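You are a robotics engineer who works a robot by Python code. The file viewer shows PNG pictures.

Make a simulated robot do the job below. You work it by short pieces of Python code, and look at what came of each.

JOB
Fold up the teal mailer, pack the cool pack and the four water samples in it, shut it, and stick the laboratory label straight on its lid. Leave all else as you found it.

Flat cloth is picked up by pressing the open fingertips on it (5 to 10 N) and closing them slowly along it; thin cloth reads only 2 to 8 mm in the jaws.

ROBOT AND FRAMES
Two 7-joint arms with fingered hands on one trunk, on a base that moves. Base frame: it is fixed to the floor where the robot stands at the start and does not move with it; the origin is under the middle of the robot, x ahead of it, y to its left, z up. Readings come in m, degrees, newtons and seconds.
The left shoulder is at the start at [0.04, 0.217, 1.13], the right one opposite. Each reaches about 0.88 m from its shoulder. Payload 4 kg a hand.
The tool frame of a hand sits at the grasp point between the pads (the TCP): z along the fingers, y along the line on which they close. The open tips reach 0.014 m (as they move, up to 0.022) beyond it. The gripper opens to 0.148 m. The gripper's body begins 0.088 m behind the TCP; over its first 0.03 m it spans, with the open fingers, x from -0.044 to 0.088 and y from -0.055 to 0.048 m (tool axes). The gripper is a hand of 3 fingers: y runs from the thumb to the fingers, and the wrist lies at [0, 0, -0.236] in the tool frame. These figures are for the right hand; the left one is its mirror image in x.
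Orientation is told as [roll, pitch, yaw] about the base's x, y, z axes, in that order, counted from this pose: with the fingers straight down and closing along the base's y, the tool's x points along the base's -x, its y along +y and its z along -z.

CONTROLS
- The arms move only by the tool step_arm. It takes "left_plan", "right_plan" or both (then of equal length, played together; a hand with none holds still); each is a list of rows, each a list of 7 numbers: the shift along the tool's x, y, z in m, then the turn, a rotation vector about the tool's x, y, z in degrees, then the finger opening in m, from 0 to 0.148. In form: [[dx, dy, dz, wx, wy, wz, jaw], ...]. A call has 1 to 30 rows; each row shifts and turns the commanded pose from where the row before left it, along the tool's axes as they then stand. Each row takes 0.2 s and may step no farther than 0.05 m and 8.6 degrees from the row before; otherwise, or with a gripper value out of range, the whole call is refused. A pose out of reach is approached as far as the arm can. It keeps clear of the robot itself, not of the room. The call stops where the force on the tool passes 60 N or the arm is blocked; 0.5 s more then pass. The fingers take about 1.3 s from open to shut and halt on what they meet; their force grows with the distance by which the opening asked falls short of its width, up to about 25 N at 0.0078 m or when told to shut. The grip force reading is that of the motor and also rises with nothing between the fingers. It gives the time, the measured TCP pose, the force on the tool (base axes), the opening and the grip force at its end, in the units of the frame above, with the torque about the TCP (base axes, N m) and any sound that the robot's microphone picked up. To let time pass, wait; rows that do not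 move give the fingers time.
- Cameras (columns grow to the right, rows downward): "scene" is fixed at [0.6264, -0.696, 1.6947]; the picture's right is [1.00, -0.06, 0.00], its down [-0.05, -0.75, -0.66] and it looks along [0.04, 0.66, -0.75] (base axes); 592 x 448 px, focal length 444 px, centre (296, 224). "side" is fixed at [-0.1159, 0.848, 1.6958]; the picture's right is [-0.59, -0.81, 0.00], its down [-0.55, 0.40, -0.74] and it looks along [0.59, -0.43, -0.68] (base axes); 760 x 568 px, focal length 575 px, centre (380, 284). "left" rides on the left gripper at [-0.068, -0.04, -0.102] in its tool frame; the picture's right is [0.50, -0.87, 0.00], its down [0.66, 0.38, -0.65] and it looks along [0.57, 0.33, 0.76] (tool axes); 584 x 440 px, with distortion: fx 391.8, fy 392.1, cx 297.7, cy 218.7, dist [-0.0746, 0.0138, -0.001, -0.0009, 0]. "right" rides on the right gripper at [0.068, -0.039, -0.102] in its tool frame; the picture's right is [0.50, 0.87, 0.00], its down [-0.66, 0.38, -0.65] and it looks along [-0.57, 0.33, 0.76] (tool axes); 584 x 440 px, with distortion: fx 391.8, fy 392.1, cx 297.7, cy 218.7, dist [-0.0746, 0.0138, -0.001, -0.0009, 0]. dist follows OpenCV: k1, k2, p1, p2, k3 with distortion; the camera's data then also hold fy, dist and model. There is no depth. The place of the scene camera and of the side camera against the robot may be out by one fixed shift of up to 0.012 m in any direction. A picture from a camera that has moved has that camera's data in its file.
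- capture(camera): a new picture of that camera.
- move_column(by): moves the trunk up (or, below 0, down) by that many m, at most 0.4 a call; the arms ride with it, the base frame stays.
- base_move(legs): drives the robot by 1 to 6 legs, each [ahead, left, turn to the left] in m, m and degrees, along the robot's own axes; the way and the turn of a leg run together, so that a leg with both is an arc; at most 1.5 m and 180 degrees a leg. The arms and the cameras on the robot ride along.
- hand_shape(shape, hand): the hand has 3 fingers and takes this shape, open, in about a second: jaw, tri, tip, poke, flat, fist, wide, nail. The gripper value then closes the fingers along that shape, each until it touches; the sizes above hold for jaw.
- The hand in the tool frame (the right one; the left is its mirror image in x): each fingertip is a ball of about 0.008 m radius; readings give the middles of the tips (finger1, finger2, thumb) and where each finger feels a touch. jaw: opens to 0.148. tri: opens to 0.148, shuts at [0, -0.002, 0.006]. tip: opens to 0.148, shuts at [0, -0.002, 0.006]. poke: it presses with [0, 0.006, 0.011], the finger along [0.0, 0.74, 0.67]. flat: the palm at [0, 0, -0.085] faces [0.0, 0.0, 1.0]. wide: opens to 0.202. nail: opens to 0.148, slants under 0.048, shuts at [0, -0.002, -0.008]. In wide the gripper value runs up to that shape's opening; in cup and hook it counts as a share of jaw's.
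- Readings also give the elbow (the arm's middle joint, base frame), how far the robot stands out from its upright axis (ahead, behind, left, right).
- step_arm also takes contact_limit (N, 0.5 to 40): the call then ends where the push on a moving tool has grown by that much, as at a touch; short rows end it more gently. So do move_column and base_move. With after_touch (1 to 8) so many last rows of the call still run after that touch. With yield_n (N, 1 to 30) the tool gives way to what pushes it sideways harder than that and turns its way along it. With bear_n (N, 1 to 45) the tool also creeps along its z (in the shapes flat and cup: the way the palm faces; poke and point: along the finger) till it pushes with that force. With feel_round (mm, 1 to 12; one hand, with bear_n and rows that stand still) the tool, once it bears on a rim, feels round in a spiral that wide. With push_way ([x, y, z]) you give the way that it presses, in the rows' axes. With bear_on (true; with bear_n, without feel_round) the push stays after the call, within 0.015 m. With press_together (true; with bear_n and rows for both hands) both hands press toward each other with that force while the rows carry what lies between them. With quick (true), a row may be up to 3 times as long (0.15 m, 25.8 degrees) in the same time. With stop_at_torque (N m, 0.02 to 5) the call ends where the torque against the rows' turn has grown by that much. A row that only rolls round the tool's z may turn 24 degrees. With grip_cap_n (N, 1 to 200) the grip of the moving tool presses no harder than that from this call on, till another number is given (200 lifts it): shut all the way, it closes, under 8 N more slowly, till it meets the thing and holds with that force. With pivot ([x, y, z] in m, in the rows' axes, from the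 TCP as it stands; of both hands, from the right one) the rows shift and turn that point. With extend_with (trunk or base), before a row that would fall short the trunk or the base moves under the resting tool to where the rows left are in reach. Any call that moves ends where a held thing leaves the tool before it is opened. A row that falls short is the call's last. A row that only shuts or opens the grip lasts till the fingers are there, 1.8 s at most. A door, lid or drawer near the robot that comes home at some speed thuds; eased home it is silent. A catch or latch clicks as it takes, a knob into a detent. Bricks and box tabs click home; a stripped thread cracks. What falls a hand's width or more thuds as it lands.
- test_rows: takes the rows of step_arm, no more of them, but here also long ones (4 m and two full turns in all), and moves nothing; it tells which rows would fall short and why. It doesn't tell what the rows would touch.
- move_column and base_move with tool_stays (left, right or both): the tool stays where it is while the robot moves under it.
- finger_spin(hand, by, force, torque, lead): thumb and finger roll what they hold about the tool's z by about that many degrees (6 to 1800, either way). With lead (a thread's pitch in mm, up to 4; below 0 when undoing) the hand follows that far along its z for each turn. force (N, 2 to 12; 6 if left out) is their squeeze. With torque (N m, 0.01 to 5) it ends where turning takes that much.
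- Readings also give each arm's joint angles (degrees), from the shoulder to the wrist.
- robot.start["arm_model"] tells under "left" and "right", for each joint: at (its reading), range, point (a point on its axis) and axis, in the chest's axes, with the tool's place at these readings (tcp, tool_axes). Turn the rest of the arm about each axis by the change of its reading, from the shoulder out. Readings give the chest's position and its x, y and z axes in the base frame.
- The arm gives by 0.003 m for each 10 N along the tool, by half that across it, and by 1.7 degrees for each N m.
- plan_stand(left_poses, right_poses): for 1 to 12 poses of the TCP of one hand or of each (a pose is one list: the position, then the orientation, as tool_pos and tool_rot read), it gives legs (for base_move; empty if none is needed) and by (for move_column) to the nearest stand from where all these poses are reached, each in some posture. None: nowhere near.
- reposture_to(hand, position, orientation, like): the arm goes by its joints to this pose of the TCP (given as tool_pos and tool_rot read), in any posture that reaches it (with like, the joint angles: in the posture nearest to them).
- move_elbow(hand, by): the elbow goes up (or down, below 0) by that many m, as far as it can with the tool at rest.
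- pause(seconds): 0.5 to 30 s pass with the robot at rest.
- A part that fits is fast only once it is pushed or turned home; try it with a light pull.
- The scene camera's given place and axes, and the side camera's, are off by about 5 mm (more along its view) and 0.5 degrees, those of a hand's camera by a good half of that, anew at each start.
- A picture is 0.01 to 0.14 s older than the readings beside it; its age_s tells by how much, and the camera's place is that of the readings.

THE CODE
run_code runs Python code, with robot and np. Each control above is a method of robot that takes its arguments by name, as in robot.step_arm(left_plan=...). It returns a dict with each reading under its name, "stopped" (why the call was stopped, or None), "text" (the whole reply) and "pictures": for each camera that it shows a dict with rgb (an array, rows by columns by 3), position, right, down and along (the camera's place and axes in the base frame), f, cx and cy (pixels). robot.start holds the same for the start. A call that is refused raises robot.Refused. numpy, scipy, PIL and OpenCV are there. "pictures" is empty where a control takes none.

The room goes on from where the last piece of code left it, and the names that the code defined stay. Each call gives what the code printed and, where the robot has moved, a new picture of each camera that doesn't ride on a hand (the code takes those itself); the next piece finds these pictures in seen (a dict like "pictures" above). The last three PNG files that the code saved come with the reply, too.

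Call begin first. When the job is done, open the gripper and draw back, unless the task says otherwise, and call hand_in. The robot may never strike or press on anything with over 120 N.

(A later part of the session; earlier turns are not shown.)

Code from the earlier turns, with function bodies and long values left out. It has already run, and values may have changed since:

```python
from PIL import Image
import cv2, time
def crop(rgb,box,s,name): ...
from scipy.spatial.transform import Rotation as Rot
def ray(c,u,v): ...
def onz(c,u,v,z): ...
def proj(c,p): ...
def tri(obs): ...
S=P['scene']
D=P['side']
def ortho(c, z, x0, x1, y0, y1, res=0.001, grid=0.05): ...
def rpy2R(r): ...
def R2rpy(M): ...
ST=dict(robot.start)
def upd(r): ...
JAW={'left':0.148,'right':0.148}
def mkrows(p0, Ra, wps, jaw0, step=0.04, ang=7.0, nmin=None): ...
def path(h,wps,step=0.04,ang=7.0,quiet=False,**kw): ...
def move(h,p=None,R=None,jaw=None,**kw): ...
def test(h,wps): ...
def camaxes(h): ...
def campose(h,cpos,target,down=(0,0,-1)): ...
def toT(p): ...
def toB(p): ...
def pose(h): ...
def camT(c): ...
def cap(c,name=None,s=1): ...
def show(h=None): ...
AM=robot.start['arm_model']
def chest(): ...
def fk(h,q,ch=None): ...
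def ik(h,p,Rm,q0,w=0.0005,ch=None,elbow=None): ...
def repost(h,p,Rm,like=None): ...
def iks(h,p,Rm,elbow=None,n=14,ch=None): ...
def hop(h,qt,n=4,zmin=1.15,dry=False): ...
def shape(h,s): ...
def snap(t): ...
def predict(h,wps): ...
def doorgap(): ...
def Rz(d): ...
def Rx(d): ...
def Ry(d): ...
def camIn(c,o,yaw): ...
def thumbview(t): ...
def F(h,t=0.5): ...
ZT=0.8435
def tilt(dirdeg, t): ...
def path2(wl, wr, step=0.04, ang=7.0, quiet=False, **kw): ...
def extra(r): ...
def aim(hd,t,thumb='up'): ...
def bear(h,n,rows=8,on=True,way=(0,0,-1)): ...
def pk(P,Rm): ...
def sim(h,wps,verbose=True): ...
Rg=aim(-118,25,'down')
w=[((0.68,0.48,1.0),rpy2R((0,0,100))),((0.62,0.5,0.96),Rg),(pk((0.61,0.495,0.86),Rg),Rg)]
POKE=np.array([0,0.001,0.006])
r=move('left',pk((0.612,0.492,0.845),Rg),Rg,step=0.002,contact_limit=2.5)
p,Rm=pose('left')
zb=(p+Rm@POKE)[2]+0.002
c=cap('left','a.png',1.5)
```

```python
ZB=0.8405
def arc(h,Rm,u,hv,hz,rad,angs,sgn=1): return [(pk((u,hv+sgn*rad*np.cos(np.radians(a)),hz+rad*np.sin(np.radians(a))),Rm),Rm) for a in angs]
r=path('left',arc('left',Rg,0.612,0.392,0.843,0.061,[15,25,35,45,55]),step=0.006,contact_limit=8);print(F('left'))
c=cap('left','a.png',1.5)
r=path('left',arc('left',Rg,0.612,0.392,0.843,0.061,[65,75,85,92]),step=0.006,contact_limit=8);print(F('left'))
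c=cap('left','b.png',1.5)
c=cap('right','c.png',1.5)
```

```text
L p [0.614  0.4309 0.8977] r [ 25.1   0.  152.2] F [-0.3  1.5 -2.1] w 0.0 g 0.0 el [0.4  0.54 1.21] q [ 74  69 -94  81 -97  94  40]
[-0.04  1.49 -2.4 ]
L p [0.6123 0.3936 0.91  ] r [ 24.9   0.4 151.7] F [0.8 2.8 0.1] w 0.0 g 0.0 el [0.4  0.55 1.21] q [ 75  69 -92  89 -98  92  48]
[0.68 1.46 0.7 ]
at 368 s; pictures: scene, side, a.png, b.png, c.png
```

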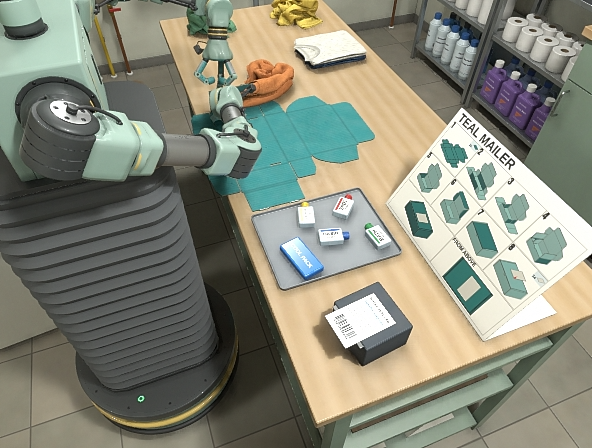

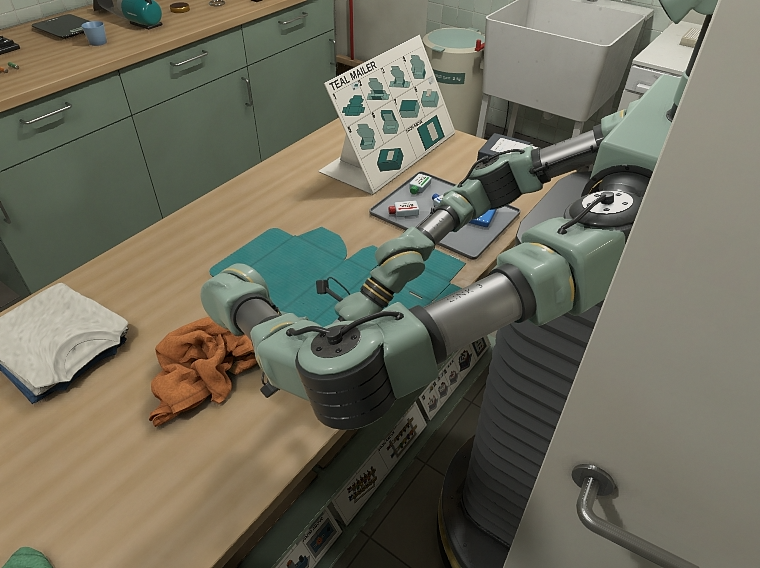

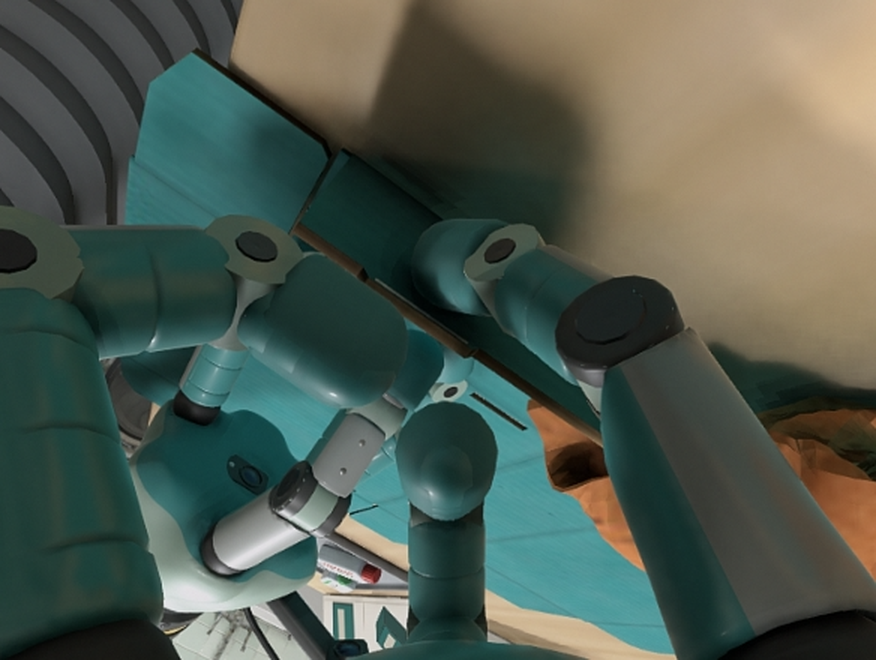

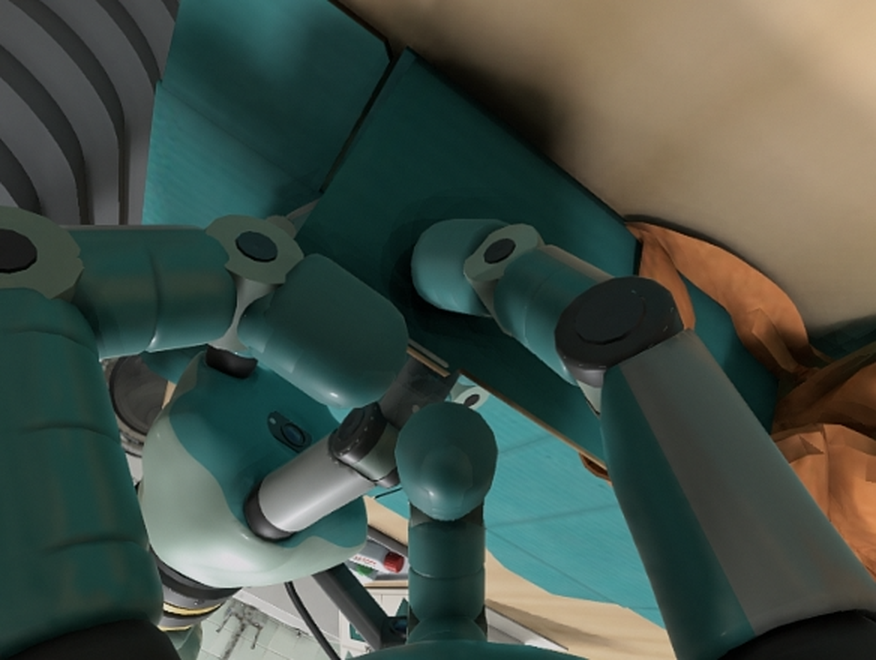

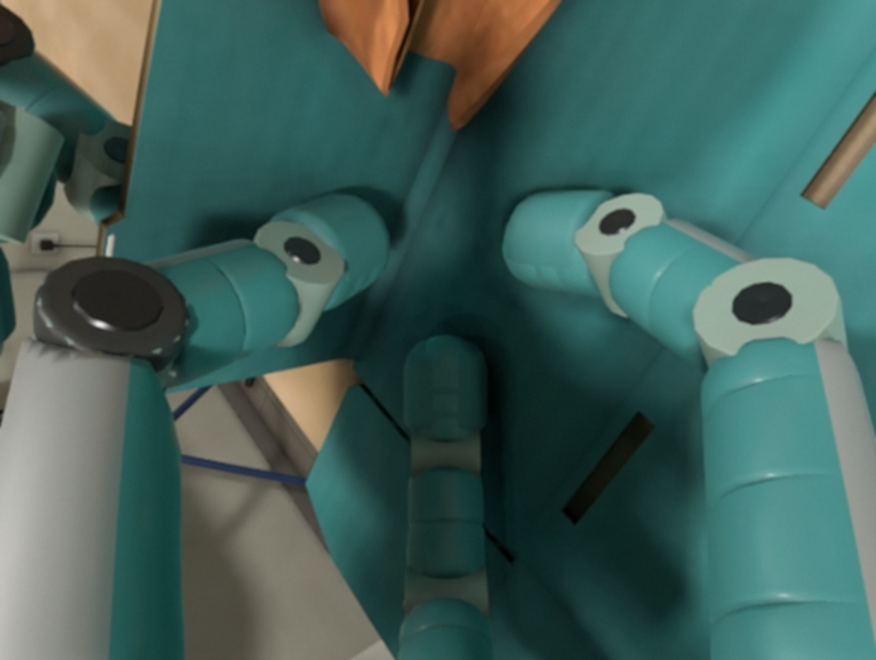

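```python
path('left',[(pk((0.612,0.45,0.91),Rg),Rg),(pk((0.62,0.47,0.97),Rg),Rg)],step=0.01,quiet=True)
c=cap('right','c.png',1.5)
move('left',(0.72,0.5,1.06),rpy2R((0,0,100)),quiet=True)
shape('left','jaw');JAW['left']=0.148
move('left',(0.78,0.47,1.08),rpy2R((0,0,10)));print(doorgap())
c=cap('left','a.png',1.5)
d2=cap('side')
crop(d2['rgb'],(120,240,430,480),3.5,'b.png')
```

```text
L p [0.7823 0.4694 1.0795] r [ 0.2  0.3 10.2] F [-0.3  0.2  0.5] w 0.1471 g 0.1 el [0.5  0.47 1.31] q [ 106   49 -109   57 -113  109 -108]
0.14
at 378 s; pictures: scene, side, c.png, a.png, b.png
```

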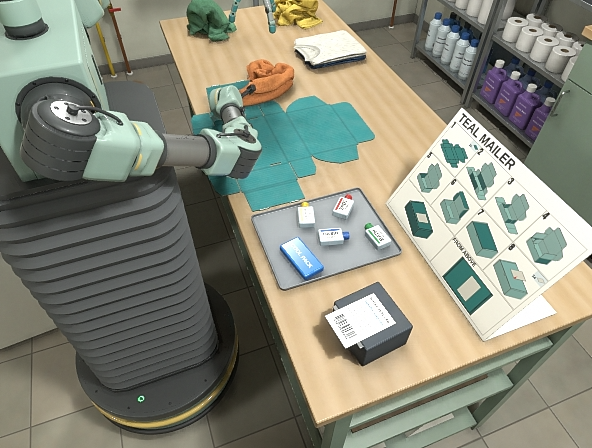

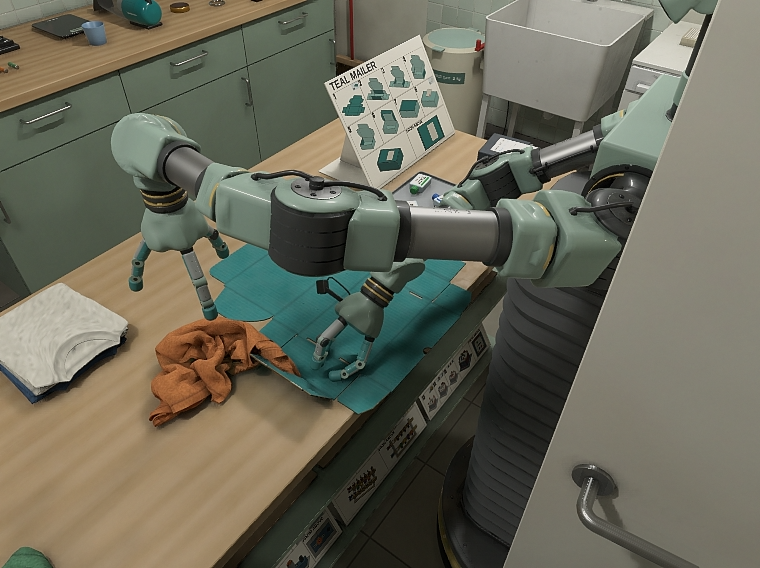

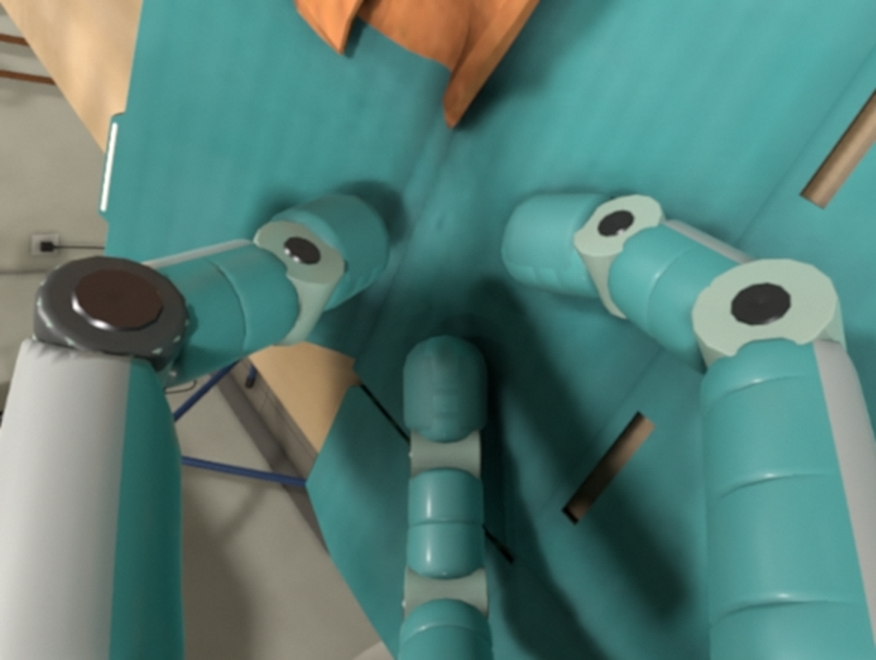

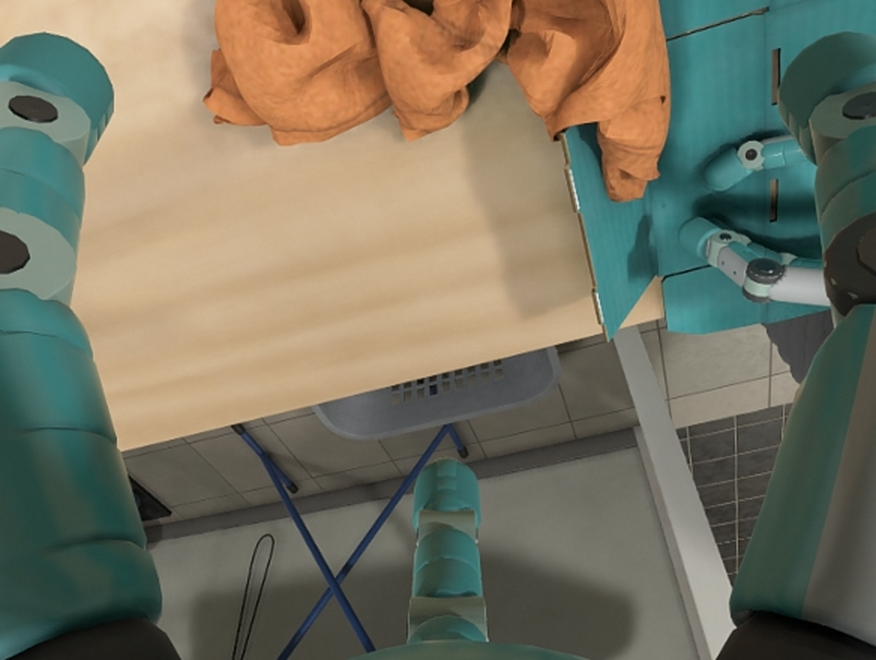

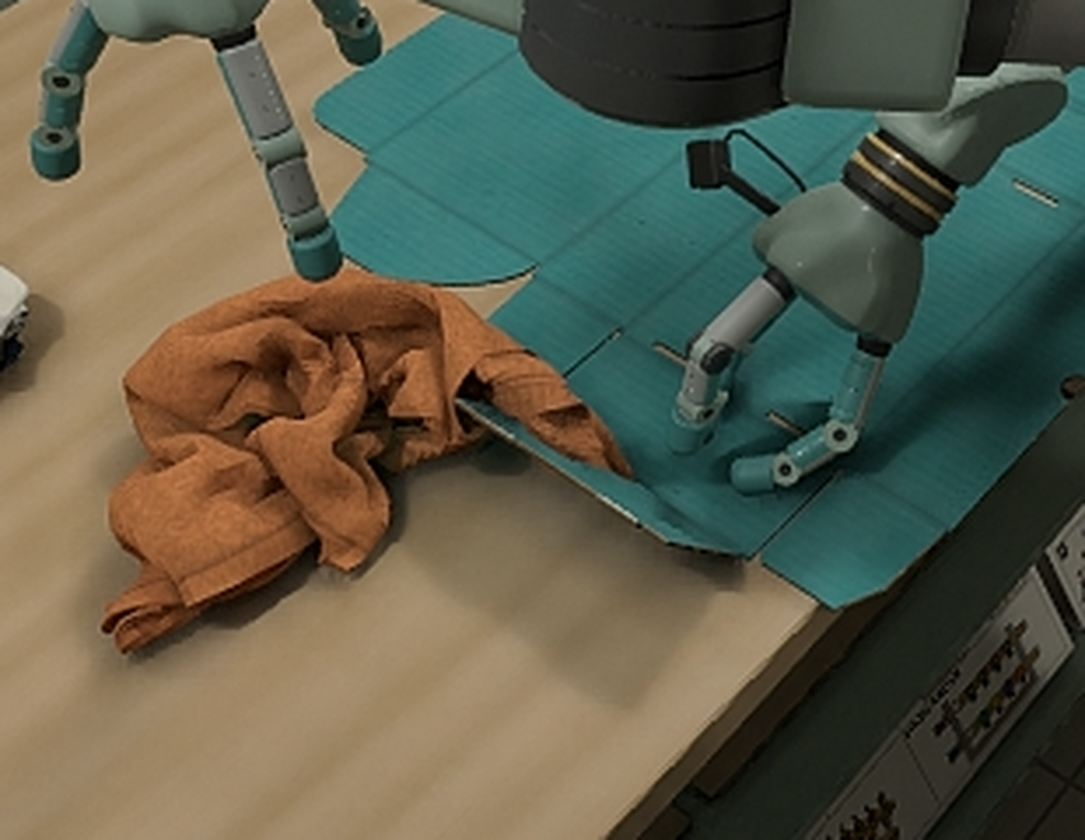

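```python
def onplane(c,u,v,p0,n):
    o,d=ray(c,u,v);n=np.array(n,float);return o+d*((np.array(p0)-o)@n)/(d@n)
print(onplane(d2,310.9,394.3,(0.577,0,0),(1,0,0)),onplane(d2,120+748/3.5,240+556/3.5,(0.574,0,0),(1,0,0)))
print(tri([(d2,310.9,394.3),(c,611/1.5,340/1.5)]))
print(tri([(d2,120+455/3.5,240+400/3.5),(c,560/1.5,133/1.5)]))
Image.fromarray(ortho(d2,0.87,0.6,1.0,0.25,0.7,0.0005,0.05)).save('b.png')
Rg=tilt(20,20)@rpy2R((0,0,0))
move('left',(0.80,0.43,0.96),Rg,0.08,quiet=True)
c=cap('left','a.png',1.5)
```

```text
[0.577  0.4457 0.9239] [0.574  0.3959 0.8583]
(array([0.5878, 0.432 , 0.9037]), [0.0031, 0.0031])
(array([0.7326, 0.4316, 0.9056]), [0.002, 0.002])
at 379 s; pictures: scene, side, b.png, a.png
```

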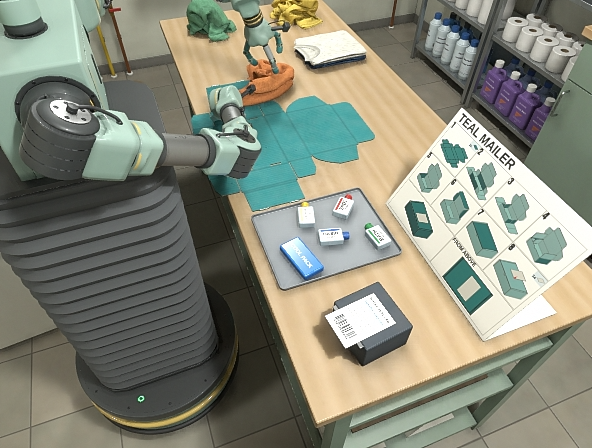

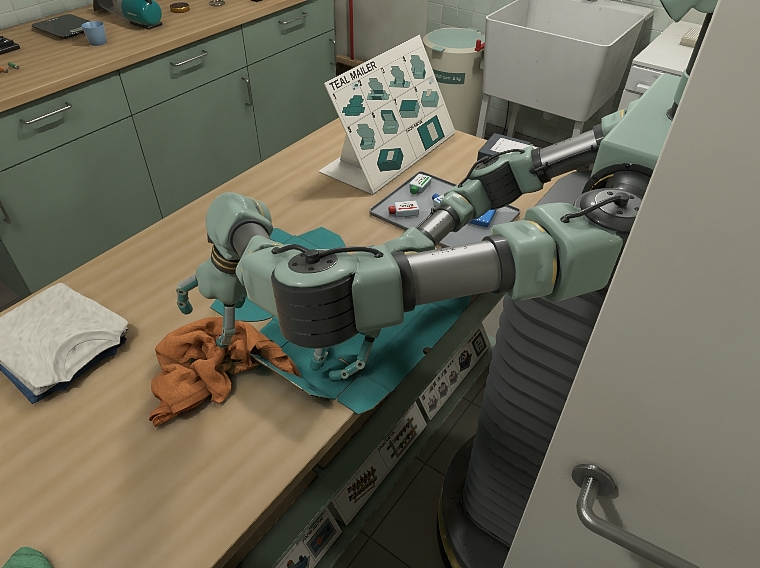

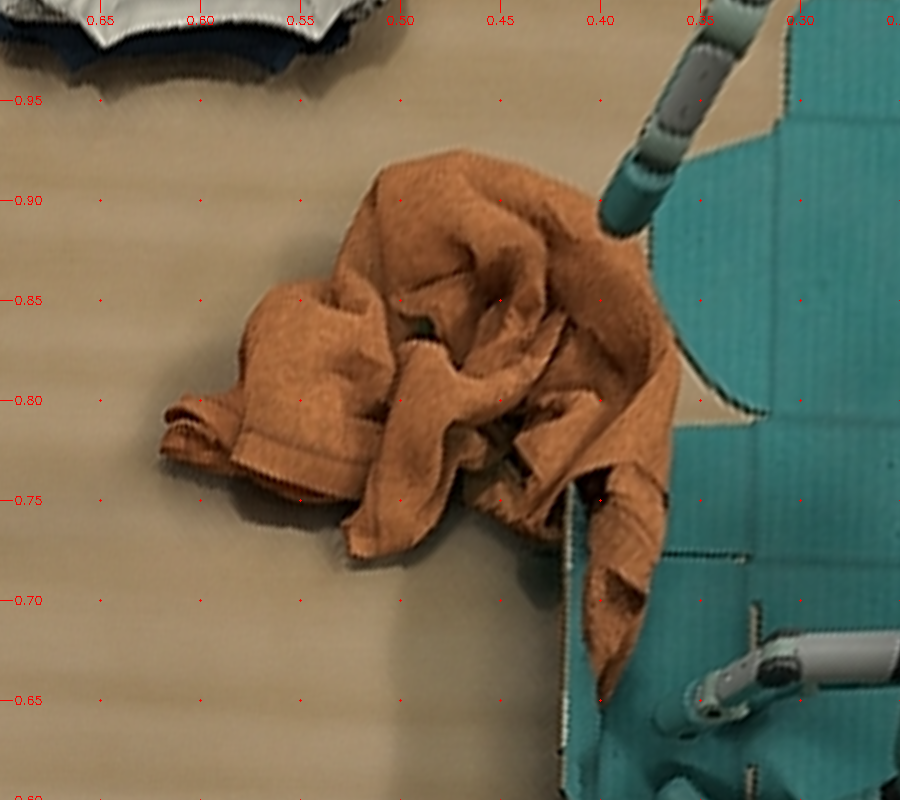

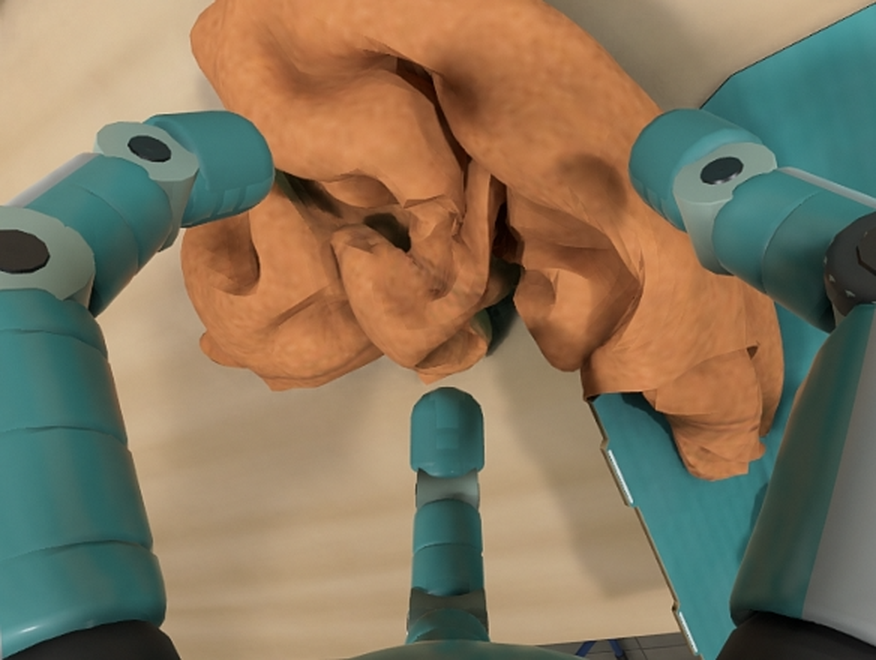

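```python
Rg=tilt(20,15)@rpy2R((0,0,0))
move('left',(0.815,0.40,0.93),Rg,0.07,quiet=True)
move('left',(0.815,0.40,0.874),Rg,step=0.008,contact_limit=3);
r=upd(robot.step_arm(left_plan=[[0,0,0,0,0,0,float(j)] for j in np.linspace(0.06,0,7)]+[[0,0,0,0,0,0,0]]));JAW['left']=0;show('left')
r=bear('right',30,rows=5)
move('left',(0.815,0.40,0.895),Rg,step=0.008,contact_limit=3,quiet=True)
for i in range(9):
    p,Rm=pose('left')
    r=move('left',p+np.array([0.01,0.0,0.0]),None,step=0.004,contact_limit=8,quiet=True);f=F('left');print(pose('left')[0],f,ST['left_gripper_width'])
    if np.linalg.norm(f)>12:break
c=cap('right','a.png',1.5)
d2=cap('side')
crop(d2['rgb'],(120,240,430,480),3.5,'b.png')
```

```text
L p [0.8152 0.399  0.8759] r [  5.1 -14.2  -0.9] F [ 0.5 -0.3  1.3] w 0.0699 g 0.0 el [0.51 0.46 1.21] q [  81   47 -103   73 -122   69  -78]
L p [0.8151 0.399  0.8757] r [  5.2 -14.1  -0.8] F [-0.8  0.6  1.1] w 0.0218 g 25.0 el [0.51 0.46 1.21] q [  81   47 -103   73 -122   69  -78]
[0.8242 0.4001 0.8917] [-0.67  0.85 -0.8 ] 0.0215
[0.8345 0.3989 0.8917] [-2.05 -0.49  0.  ] 0.0215
[0.8438 0.3995 0.8917] [-2.15 -0.46 -0.3 ] 0.0215
[0.8537 0.3997 0.8907] [-1.67 -0.61 -0.1 ] 0.0215
[0.8635 0.4    0.8911] [-2.31  0.33 -0.1 ] 0.0215
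[0.8729 0.3993 0.8925] [-4.15  1.14 -0.4 ] 0.0215
[0.8823 0.4018 0.8918] [-5.32  0.47 -0.7 ] 0.0214
[0.893  0.4005 0.892 ] [-2.88  0.2  -0.9 ] 0.0214
[0.903  0.4003 0.8918] [-3.98  0.03  0.5 ] 0.0214
at 405 s; pictures: scene, side, a.png, b.png
```

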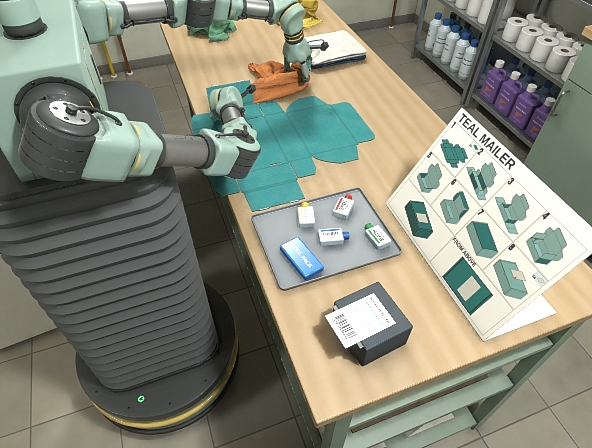

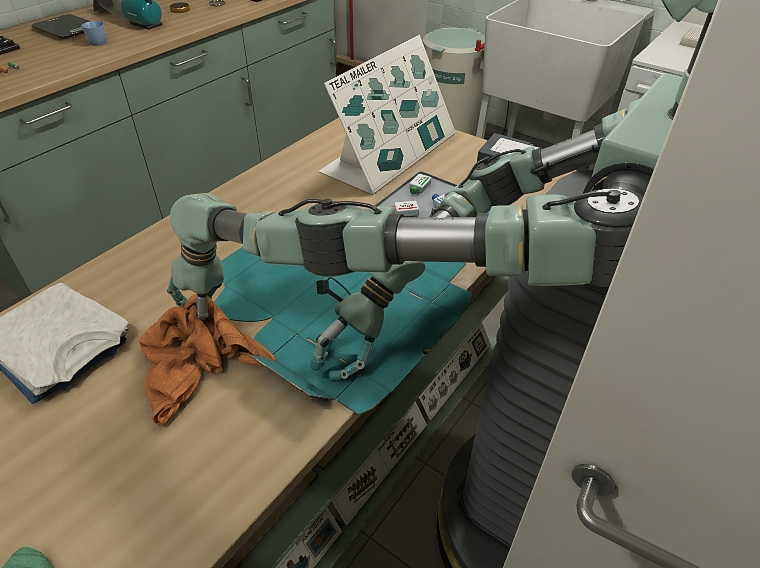

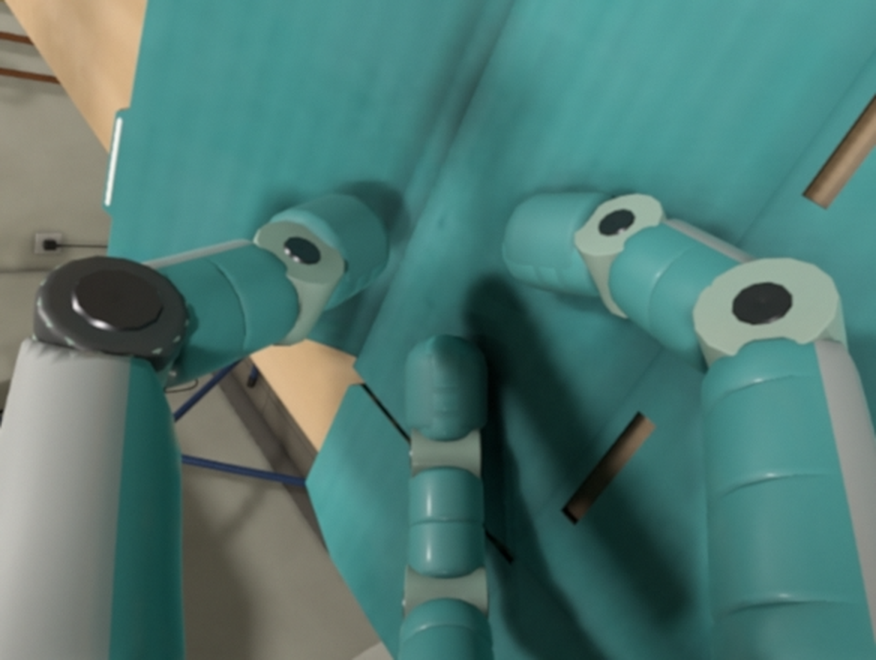

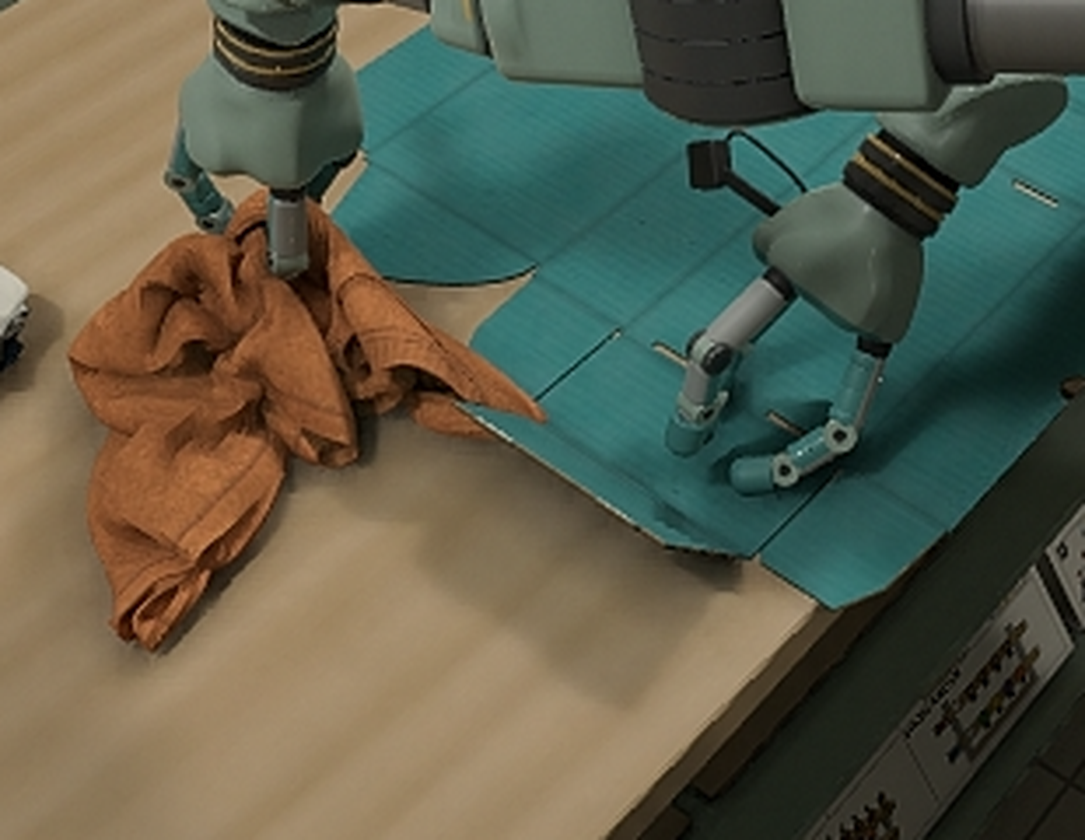

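```python
Rg=tilt(20,28)@rpy2R((0,0,0))
move('left',(0.90,0.425,0.895),Rg,step=0.005,ang=2,contact_limit=8)
for i in range(5):
    p,Rm=pose('left')
    r=move('left',p+np.array([0.01,0.002,0.0]),None,step=0.004,contact_limit=8,quiet=True);f=F('left');print(pose('left')[0],f,ST['left_gripper_width'])
    if np.linalg.norm(f)>12:break
d2=cap('side')
crop(d2['rgb'],(100,240,410,480),3.5,'b.png')
```

```text
L p [0.9008 0.424  0.8953] r [ 10.  -26.3  -2.1] F [ -1.6 -11.1  -9.8] w 0.021 g 24.6 el [0.53 0.43 1.2 ] q [  80   41 -101   57 -123   57  -78]
[0.9094 0.4276 0.8947] [-6.29 -0.59 -0.5 ] 0.021
[0.9227 0.4296 0.8951] [0.03 0.73 0.8 ] 0.0209
[0.9322 0.4303 0.8951] [-0.53 -0.67  0.9 ] 0.0209
[0.9411 0.4317 0.8958] [ 0.1  -0.03 -0.2 ] 0.0208
[0.952  0.4344 0.8947] [-0.54  0.28  0.3 ] 0.0208
at 417 s; pictures: scene, side, b.png
```

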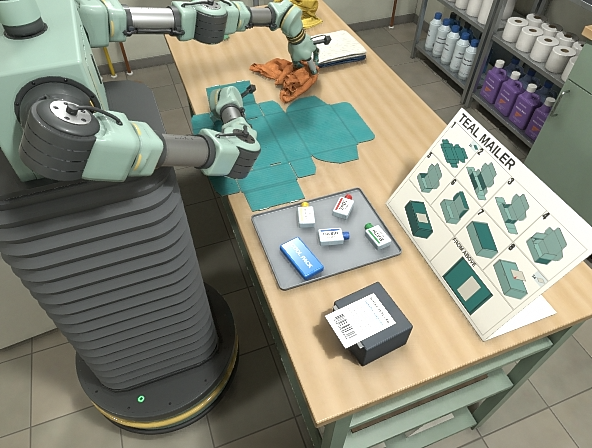

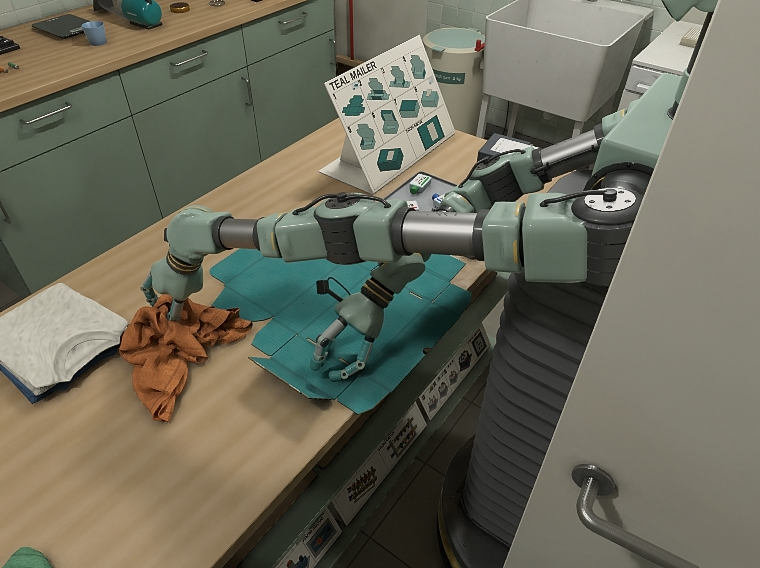

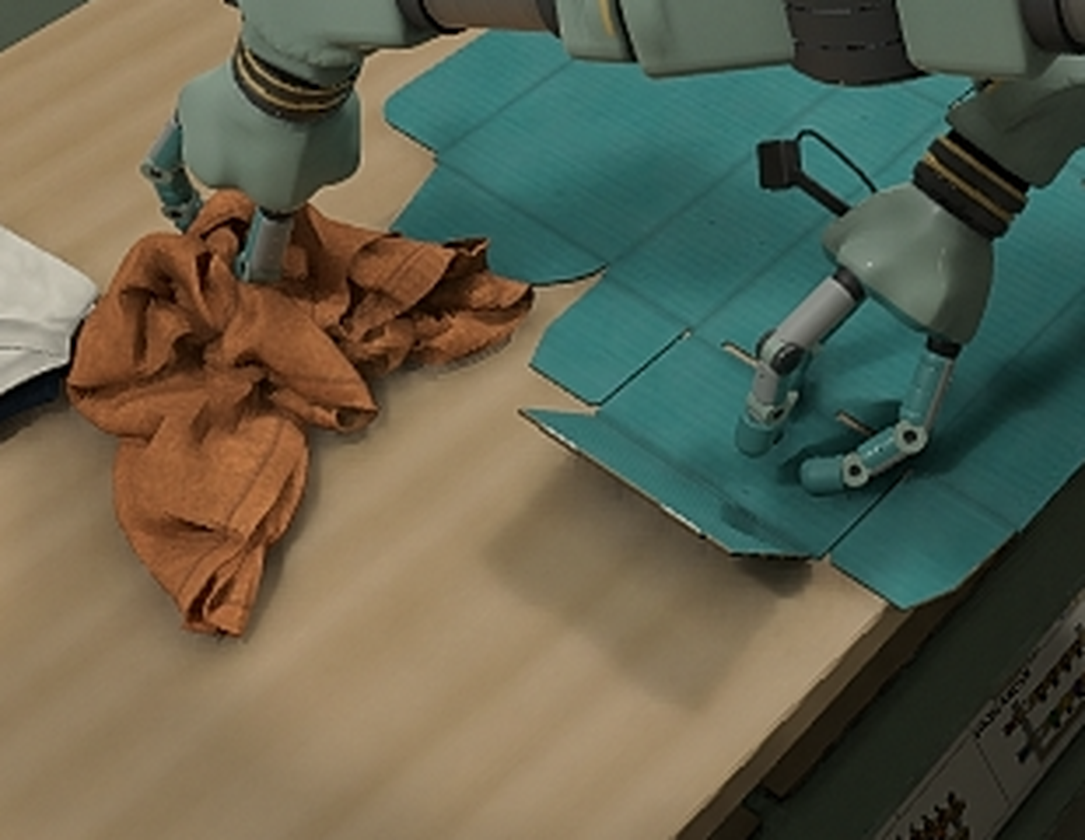

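```python
Rg2=tilt(45,18)@rpy2R((0,0,-10))
w=[((0.92,0.46,0.97),None),((0.86,0.52,1.05),None),((0.78,0.61,1.06),Rg2),((0.715,0.63,1.04),Rg2)]
sim('left',w+[((0.725,0.62,0.89),Rg2)])
r=path('left',w,step=0.015,ang=3,contact_limit=6);print(doorgap())
d2=cap('side')
crop(d2['rgb'],(70,280,380,540),3.5,'b.png')
```

```text
q [  83   21  -97    4 -102   70 -126] el [0.59 0.32 1.21] err 0.015
   q [  92   29 -104    4  -99   86 -141] el [0.57 0.37 1.26] err 0.030
   q [  95   37 -115    4 -101   98 -163] el [0.55 0.41 1.27] err 0.021
   q [  93   42 -125    4  -91  103 -170] el [0.53 0.44 1.26] err 0.038
   q [  75   40 -121    4  -76   81 -160] el [0.53 0.43 1.16] err 0.032
  worst 0.038 doorgap 0.149 | every row is in reach
L p [0.7151 0.6317 1.0417] r [ 14.9 -10.  -11.3] F [-0.2 -0.6 -1.4] w 0.0203 g 24.8 el [0.38 0.56 1.29] q [ 107   71 -112   73 -122   87 -122]
0.094
at 436 s; pictures: scene, side, b.png
```

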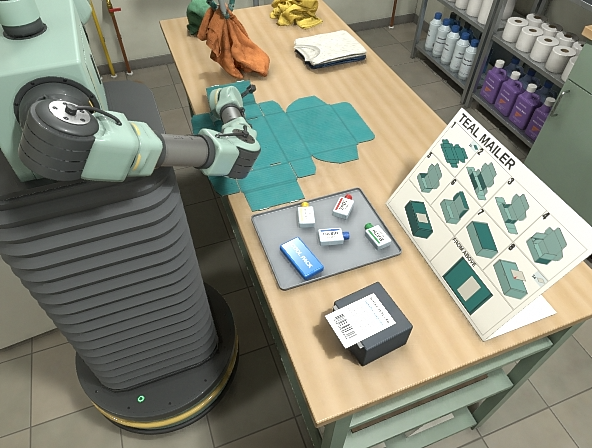

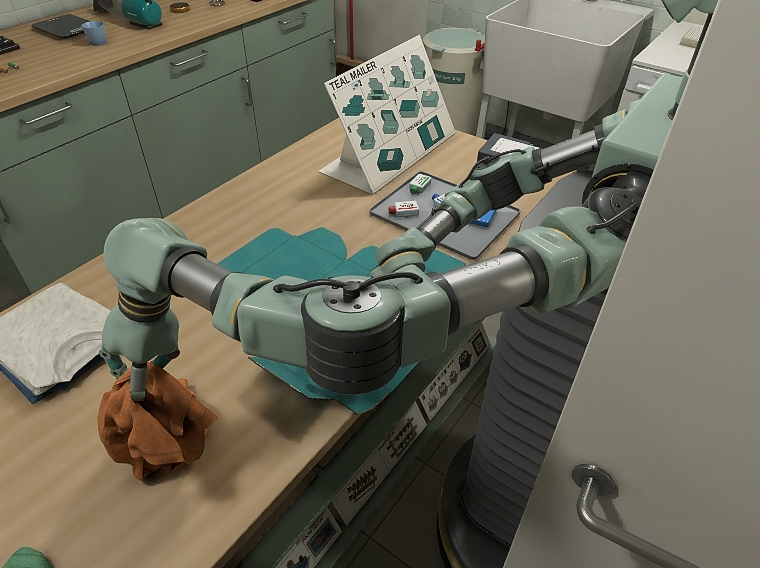

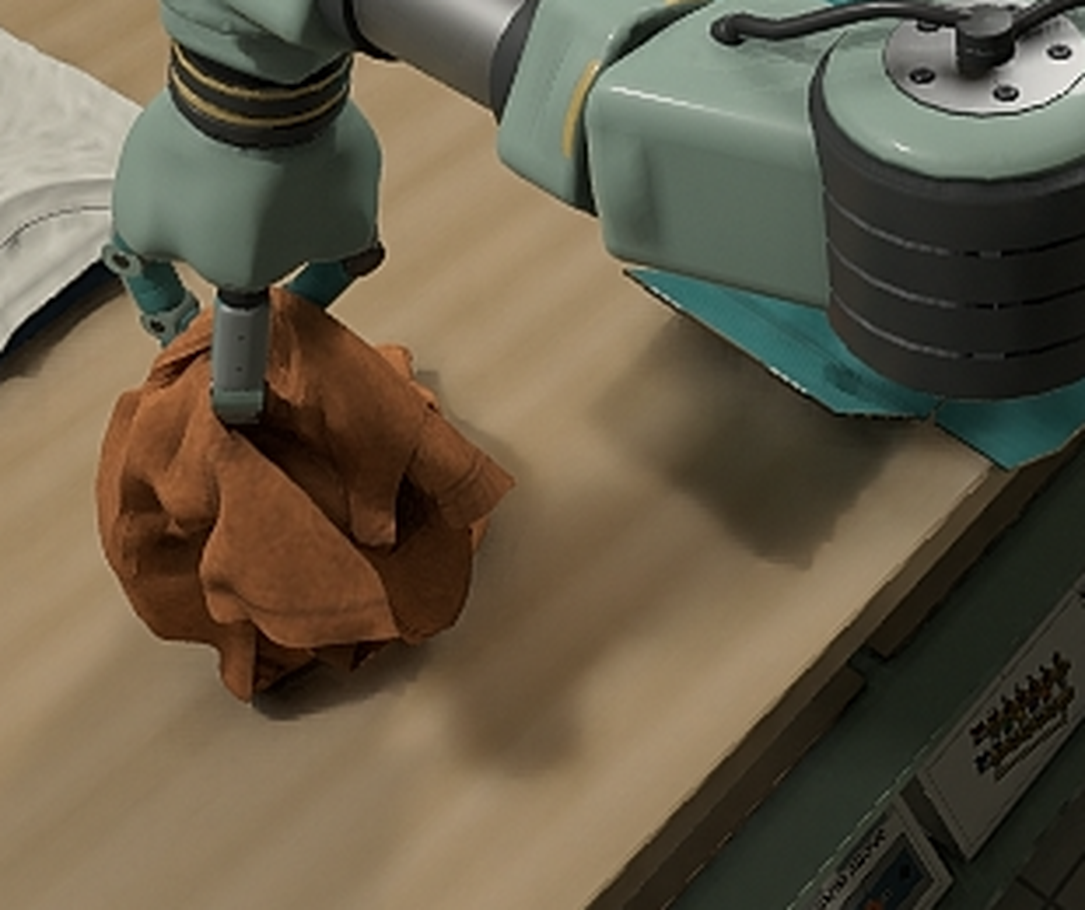

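```python
r=path('left',[((0.68,0.635,1.04),Rg2),((0.70,0.625,0.97),Rg2),((0.715,0.62,0.915),Rg2)],step=0.012,contact_limit=6);print(doorgap())
move('left',None,None,0.07,quiet=True)
move('left',(0.70,0.60,1.02),None,step=0.015,quiet=True)
move('left',(0.70,0.42,1.08),rpy2R((0,0,20)),0.148,quiet=True)
p,Rm=campose('left',np.array([0.76,0.42,1.27]),(0.72,0.52,0.85),(-1,0,0))
move('left',p,Rm,quiet=True)
d2=cap('side');s2=cap('scene')
A=np.hstack([D['rgb'][300:540,60:310],d2['rgb'][300:540,60:310]])
Image.fromarray(A).resize((1250,600),Image.LANCZOS).save('b.png')
Image.fromarray(np.hstack([S['rgb'][0:130,160:380],s2['rgb'][0:130,160:380]])).resize((1320,390),Image.LANCZOS).save('c.png')
def ocent(c):
    h=cv2.cvtColor(c['rgb'],cv2.COLOR_RGB2HSV);m=(h[...,0]>5)&(h[...,0]<15)&(h[...,1]>140)&(h[...,2]>40)
    m=cv2.morphologyEx(m.astype(np.uint8),cv2.MORPH_OPEN,np.ones((5,5)));n,l,st,ce=cv2.connectedComponentsWithStats(m)
    return [(ce[i].round(1),st[i,4]) for i in range(1,n) if st[i,4]>600]
print(ocent(D),ocent(d2),ocent(S),ocent(s2))
```

```text
L p [0.7142 0.6199 0.9142] r [ 15.  -10.2 -11.7] F [ 0.6 -0.3  0.6] w 0.0203 g 25.2 el [0.4  0.55 1.24] q [  90   69 -114   72 -116   66 -109]
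0.102
STOPPED stopped in row 6 (left hand): the held thing left the tool; the commanded pose is now the measured one
[(array([172.7, 446.7]), np.int32(10154))] [(array([173.3, 449.9]), np.int32(10264))] [(array([229.6,  56.7]), np.int32(1253))] [(array([231.4,  62.3]), np.int32(1592))]
at 451 s; pictures: scene, side, b.png, c.png
```

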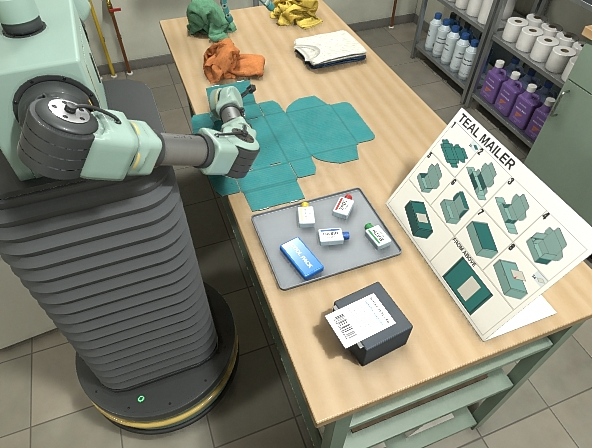

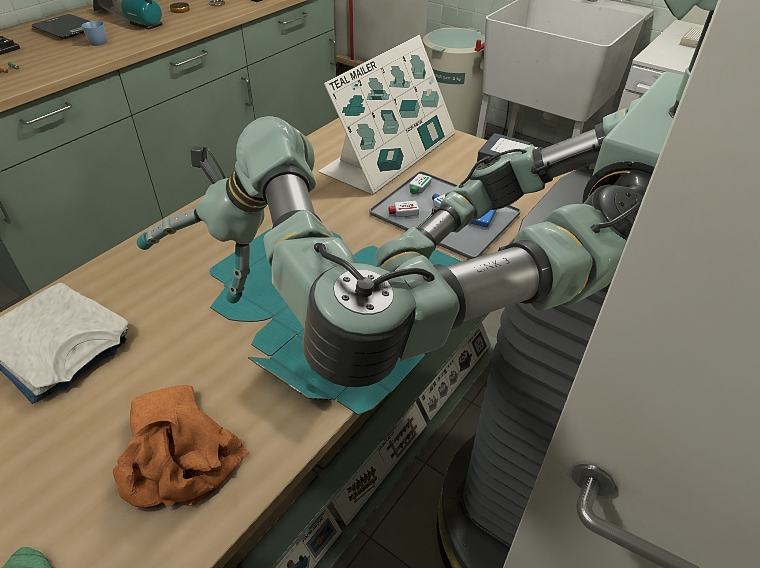

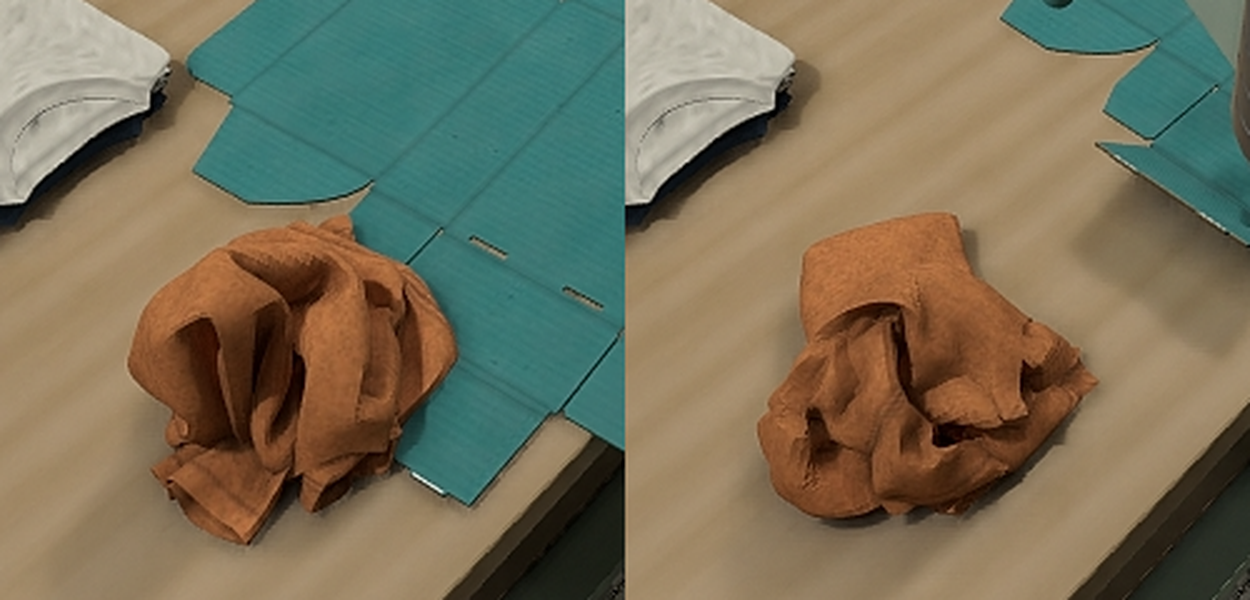

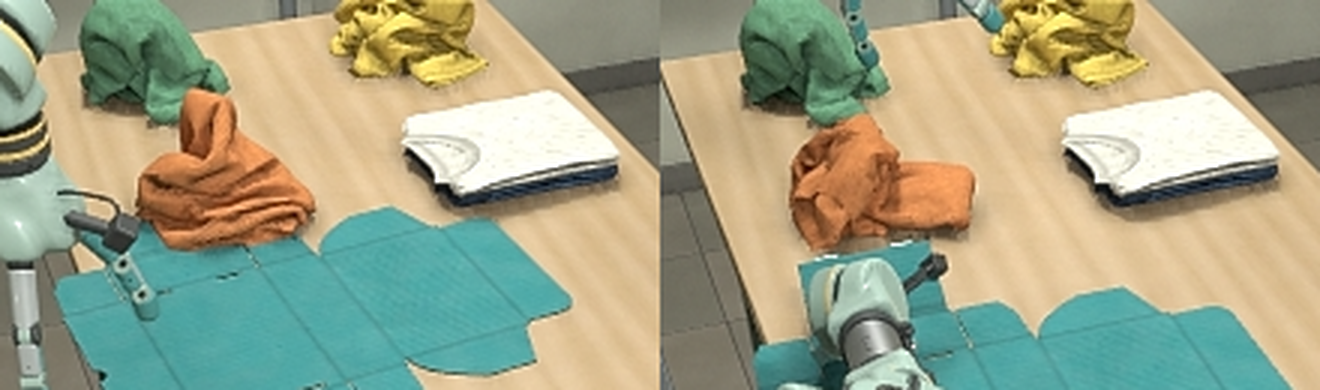

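```python
A_,B_,H_,BE=0.0795,0.123,0.072,0.1195
LL=0.154;BL=0.112
BOX=dict(u=0.650,v=0.190,yaw=0.0,front=0,back=0,lid=0,tuck=0,dL=0,dR=0,eFL=0,eFR=0,eBL=0,eBR=0,oL=0,oR=0,iL=57,iR=0)
def T4(Rm=np.eye(3),t=(0,0,0)):
    M=np.eye(4);M[:3,:3]=Rm;M[:3,3]=t;return M
def hinge(pt,ax,deg):
    Rm=Rot.from_rotvec(np.array(ax,float)*np.radians(deg)).as_matrix();pt=np.array([*pt,0.]);return T4(Rm,pt-Rm@pt)
def panels(b=None):
    b={**BOX,**(b or {})};W=T4(Rz(b['yaw']),(b['u'],b['v'],ZT));out={}
    def add(n,M,pl): out[n]=(M@np.array([[x,y,0,1] for x,y in pl]).T).T[:,:3]
    def rect(a0,a1,b0,b1): return [(a0,b0),(a1,b0),(a1,b1),(a0,b1)]
    add('base',W,rect(-A_,A_,-B_,B_))
    Mf=W@hinge((-A_,0),(0,1,0),b['front']);add('front',Mf,rect(-A_-H_,-A_,-BE,BE))
    Mb=W@hinge((A_,0),(0,-1,0),b['back']);add('back',Mb,rect(A_,A_+H_,-BE,BE))
    h=A_+H_;Ml=Mb@hinge((h,0),(0,-1,0),b['lid']);add('lid',Ml,rect(h,h+LL,-BL,BL))
    add('tuck',Ml@hinge((h+LL,0),(0,-1,0),b['tuck']),[(h+LL,-.1065),(h+LL+.053,-.1065),(h+LL+.063,-.102),(h+LL+.067,-.092),(h+LL+.067,.092),(h+LL+.063,.102),(h+LL+.053,.1065),(h+LL,.1065)])
    for s,n in((1,'L'),(-1,'R')):
        ear=[(A_+.003,BE),(A_+.003,.190),(A_+.006,.194),(A_+.054,.194),(A_+.068,.170),(A_+.070,BE)]
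        add('eF'+n,Mf@hinge((0,s*BE),(s,0,0),b['eF'+n]),[(-x,s*y) for x,y in ear])
        add('eB'+n,Mb@hinge((0,s*BE),(s,0,0),b['eB'+n]),[(x,s*y) for x,y in ear])
        add('d'+n,Ml@hinge((0,s*BL),(s,0,0),b['d'+n]),[(h+x,s*y) for x,y in[(.003,BL),(.008,.128),(.02,.146),(.042,.161),(.066,.175),(.124,.175),(.147,BL)]])
        Mo=W@hinge((0,s*B_),(s,0,0),b['o'+n]);add('o'+n,Mo,rect(-A_,A_,s*B_,s*.1965))
        Ms=Mo@hinge((0,s*.1965),(s,0,0),b['i'+n]/2);Mi=Ms@hinge((0,s*.2025),(s,0,0),b['i'+n]/2)
        add('i'+n,Mi,[(-.076,s*.2025),(-.074,s*.2735),(.074,s*.2735),(.076,s*.2025)])
        for k in(1,-1): add('slot%s%d'%(n,k),W,rect(k*.026,k*.0585,s*.114,s*.119))
    return out
def overlay(c,name,b=None,s=2,box=None,only=None):
    im=np.array(Image.fromarray(c['rgb']).resize((int(c['rgb'].shape[1]*s),int(c['rgb'].shape[0]*s)),Image.LANCZOS)).copy()
    for n,pl in panels(b).items():
        if only and n not in only: continue
        for i in range(len(pl)):
            seg=np.linspace(pl[i],pl[(i+1)%len(pl)],8);q=seg-c['position'];dep=q@c['along']
            ok=(dep>0.02)&(np.linalg.norm(q,axis=1)<dep*1.6)
            if ok.sum()<2: continue
            cv2.polylines(im,[np.round(proj(c,seg[ok])*s).astype(np.int32)],False,(255,40,40),1,cv2.LINE_AA)
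    im=Image.fromarray(im)
    if box: im=im.crop([int(x*s) for x in box])
    im.save(name)
move('right',(0.63,0.30,0.93),None,quiet=True)
move('right',(0.62,-0.12,1.05),rpy2R((0,0,110)),0.06,quiet=True)
p,Rm=campose('left',np.array([0.76,0.20,1.30]),(0.72,0.19,0.85),(-1,0,0))
move('left',p,Rm);print(doorgap())
c=cap('left');overlay(c,'a.png')
```

```text
L p [0.7557 0.1973 1.172 ] r [-21.1 -29.5  36.2] F [-0.1  0.3 -0.1] w 0.1479 g 0.0 el [0.51 0.46 1.34] q [ 109   46  -92  118 -137   99  -16]
0.145
at 459 s; pictures: scene, side, a.png
```

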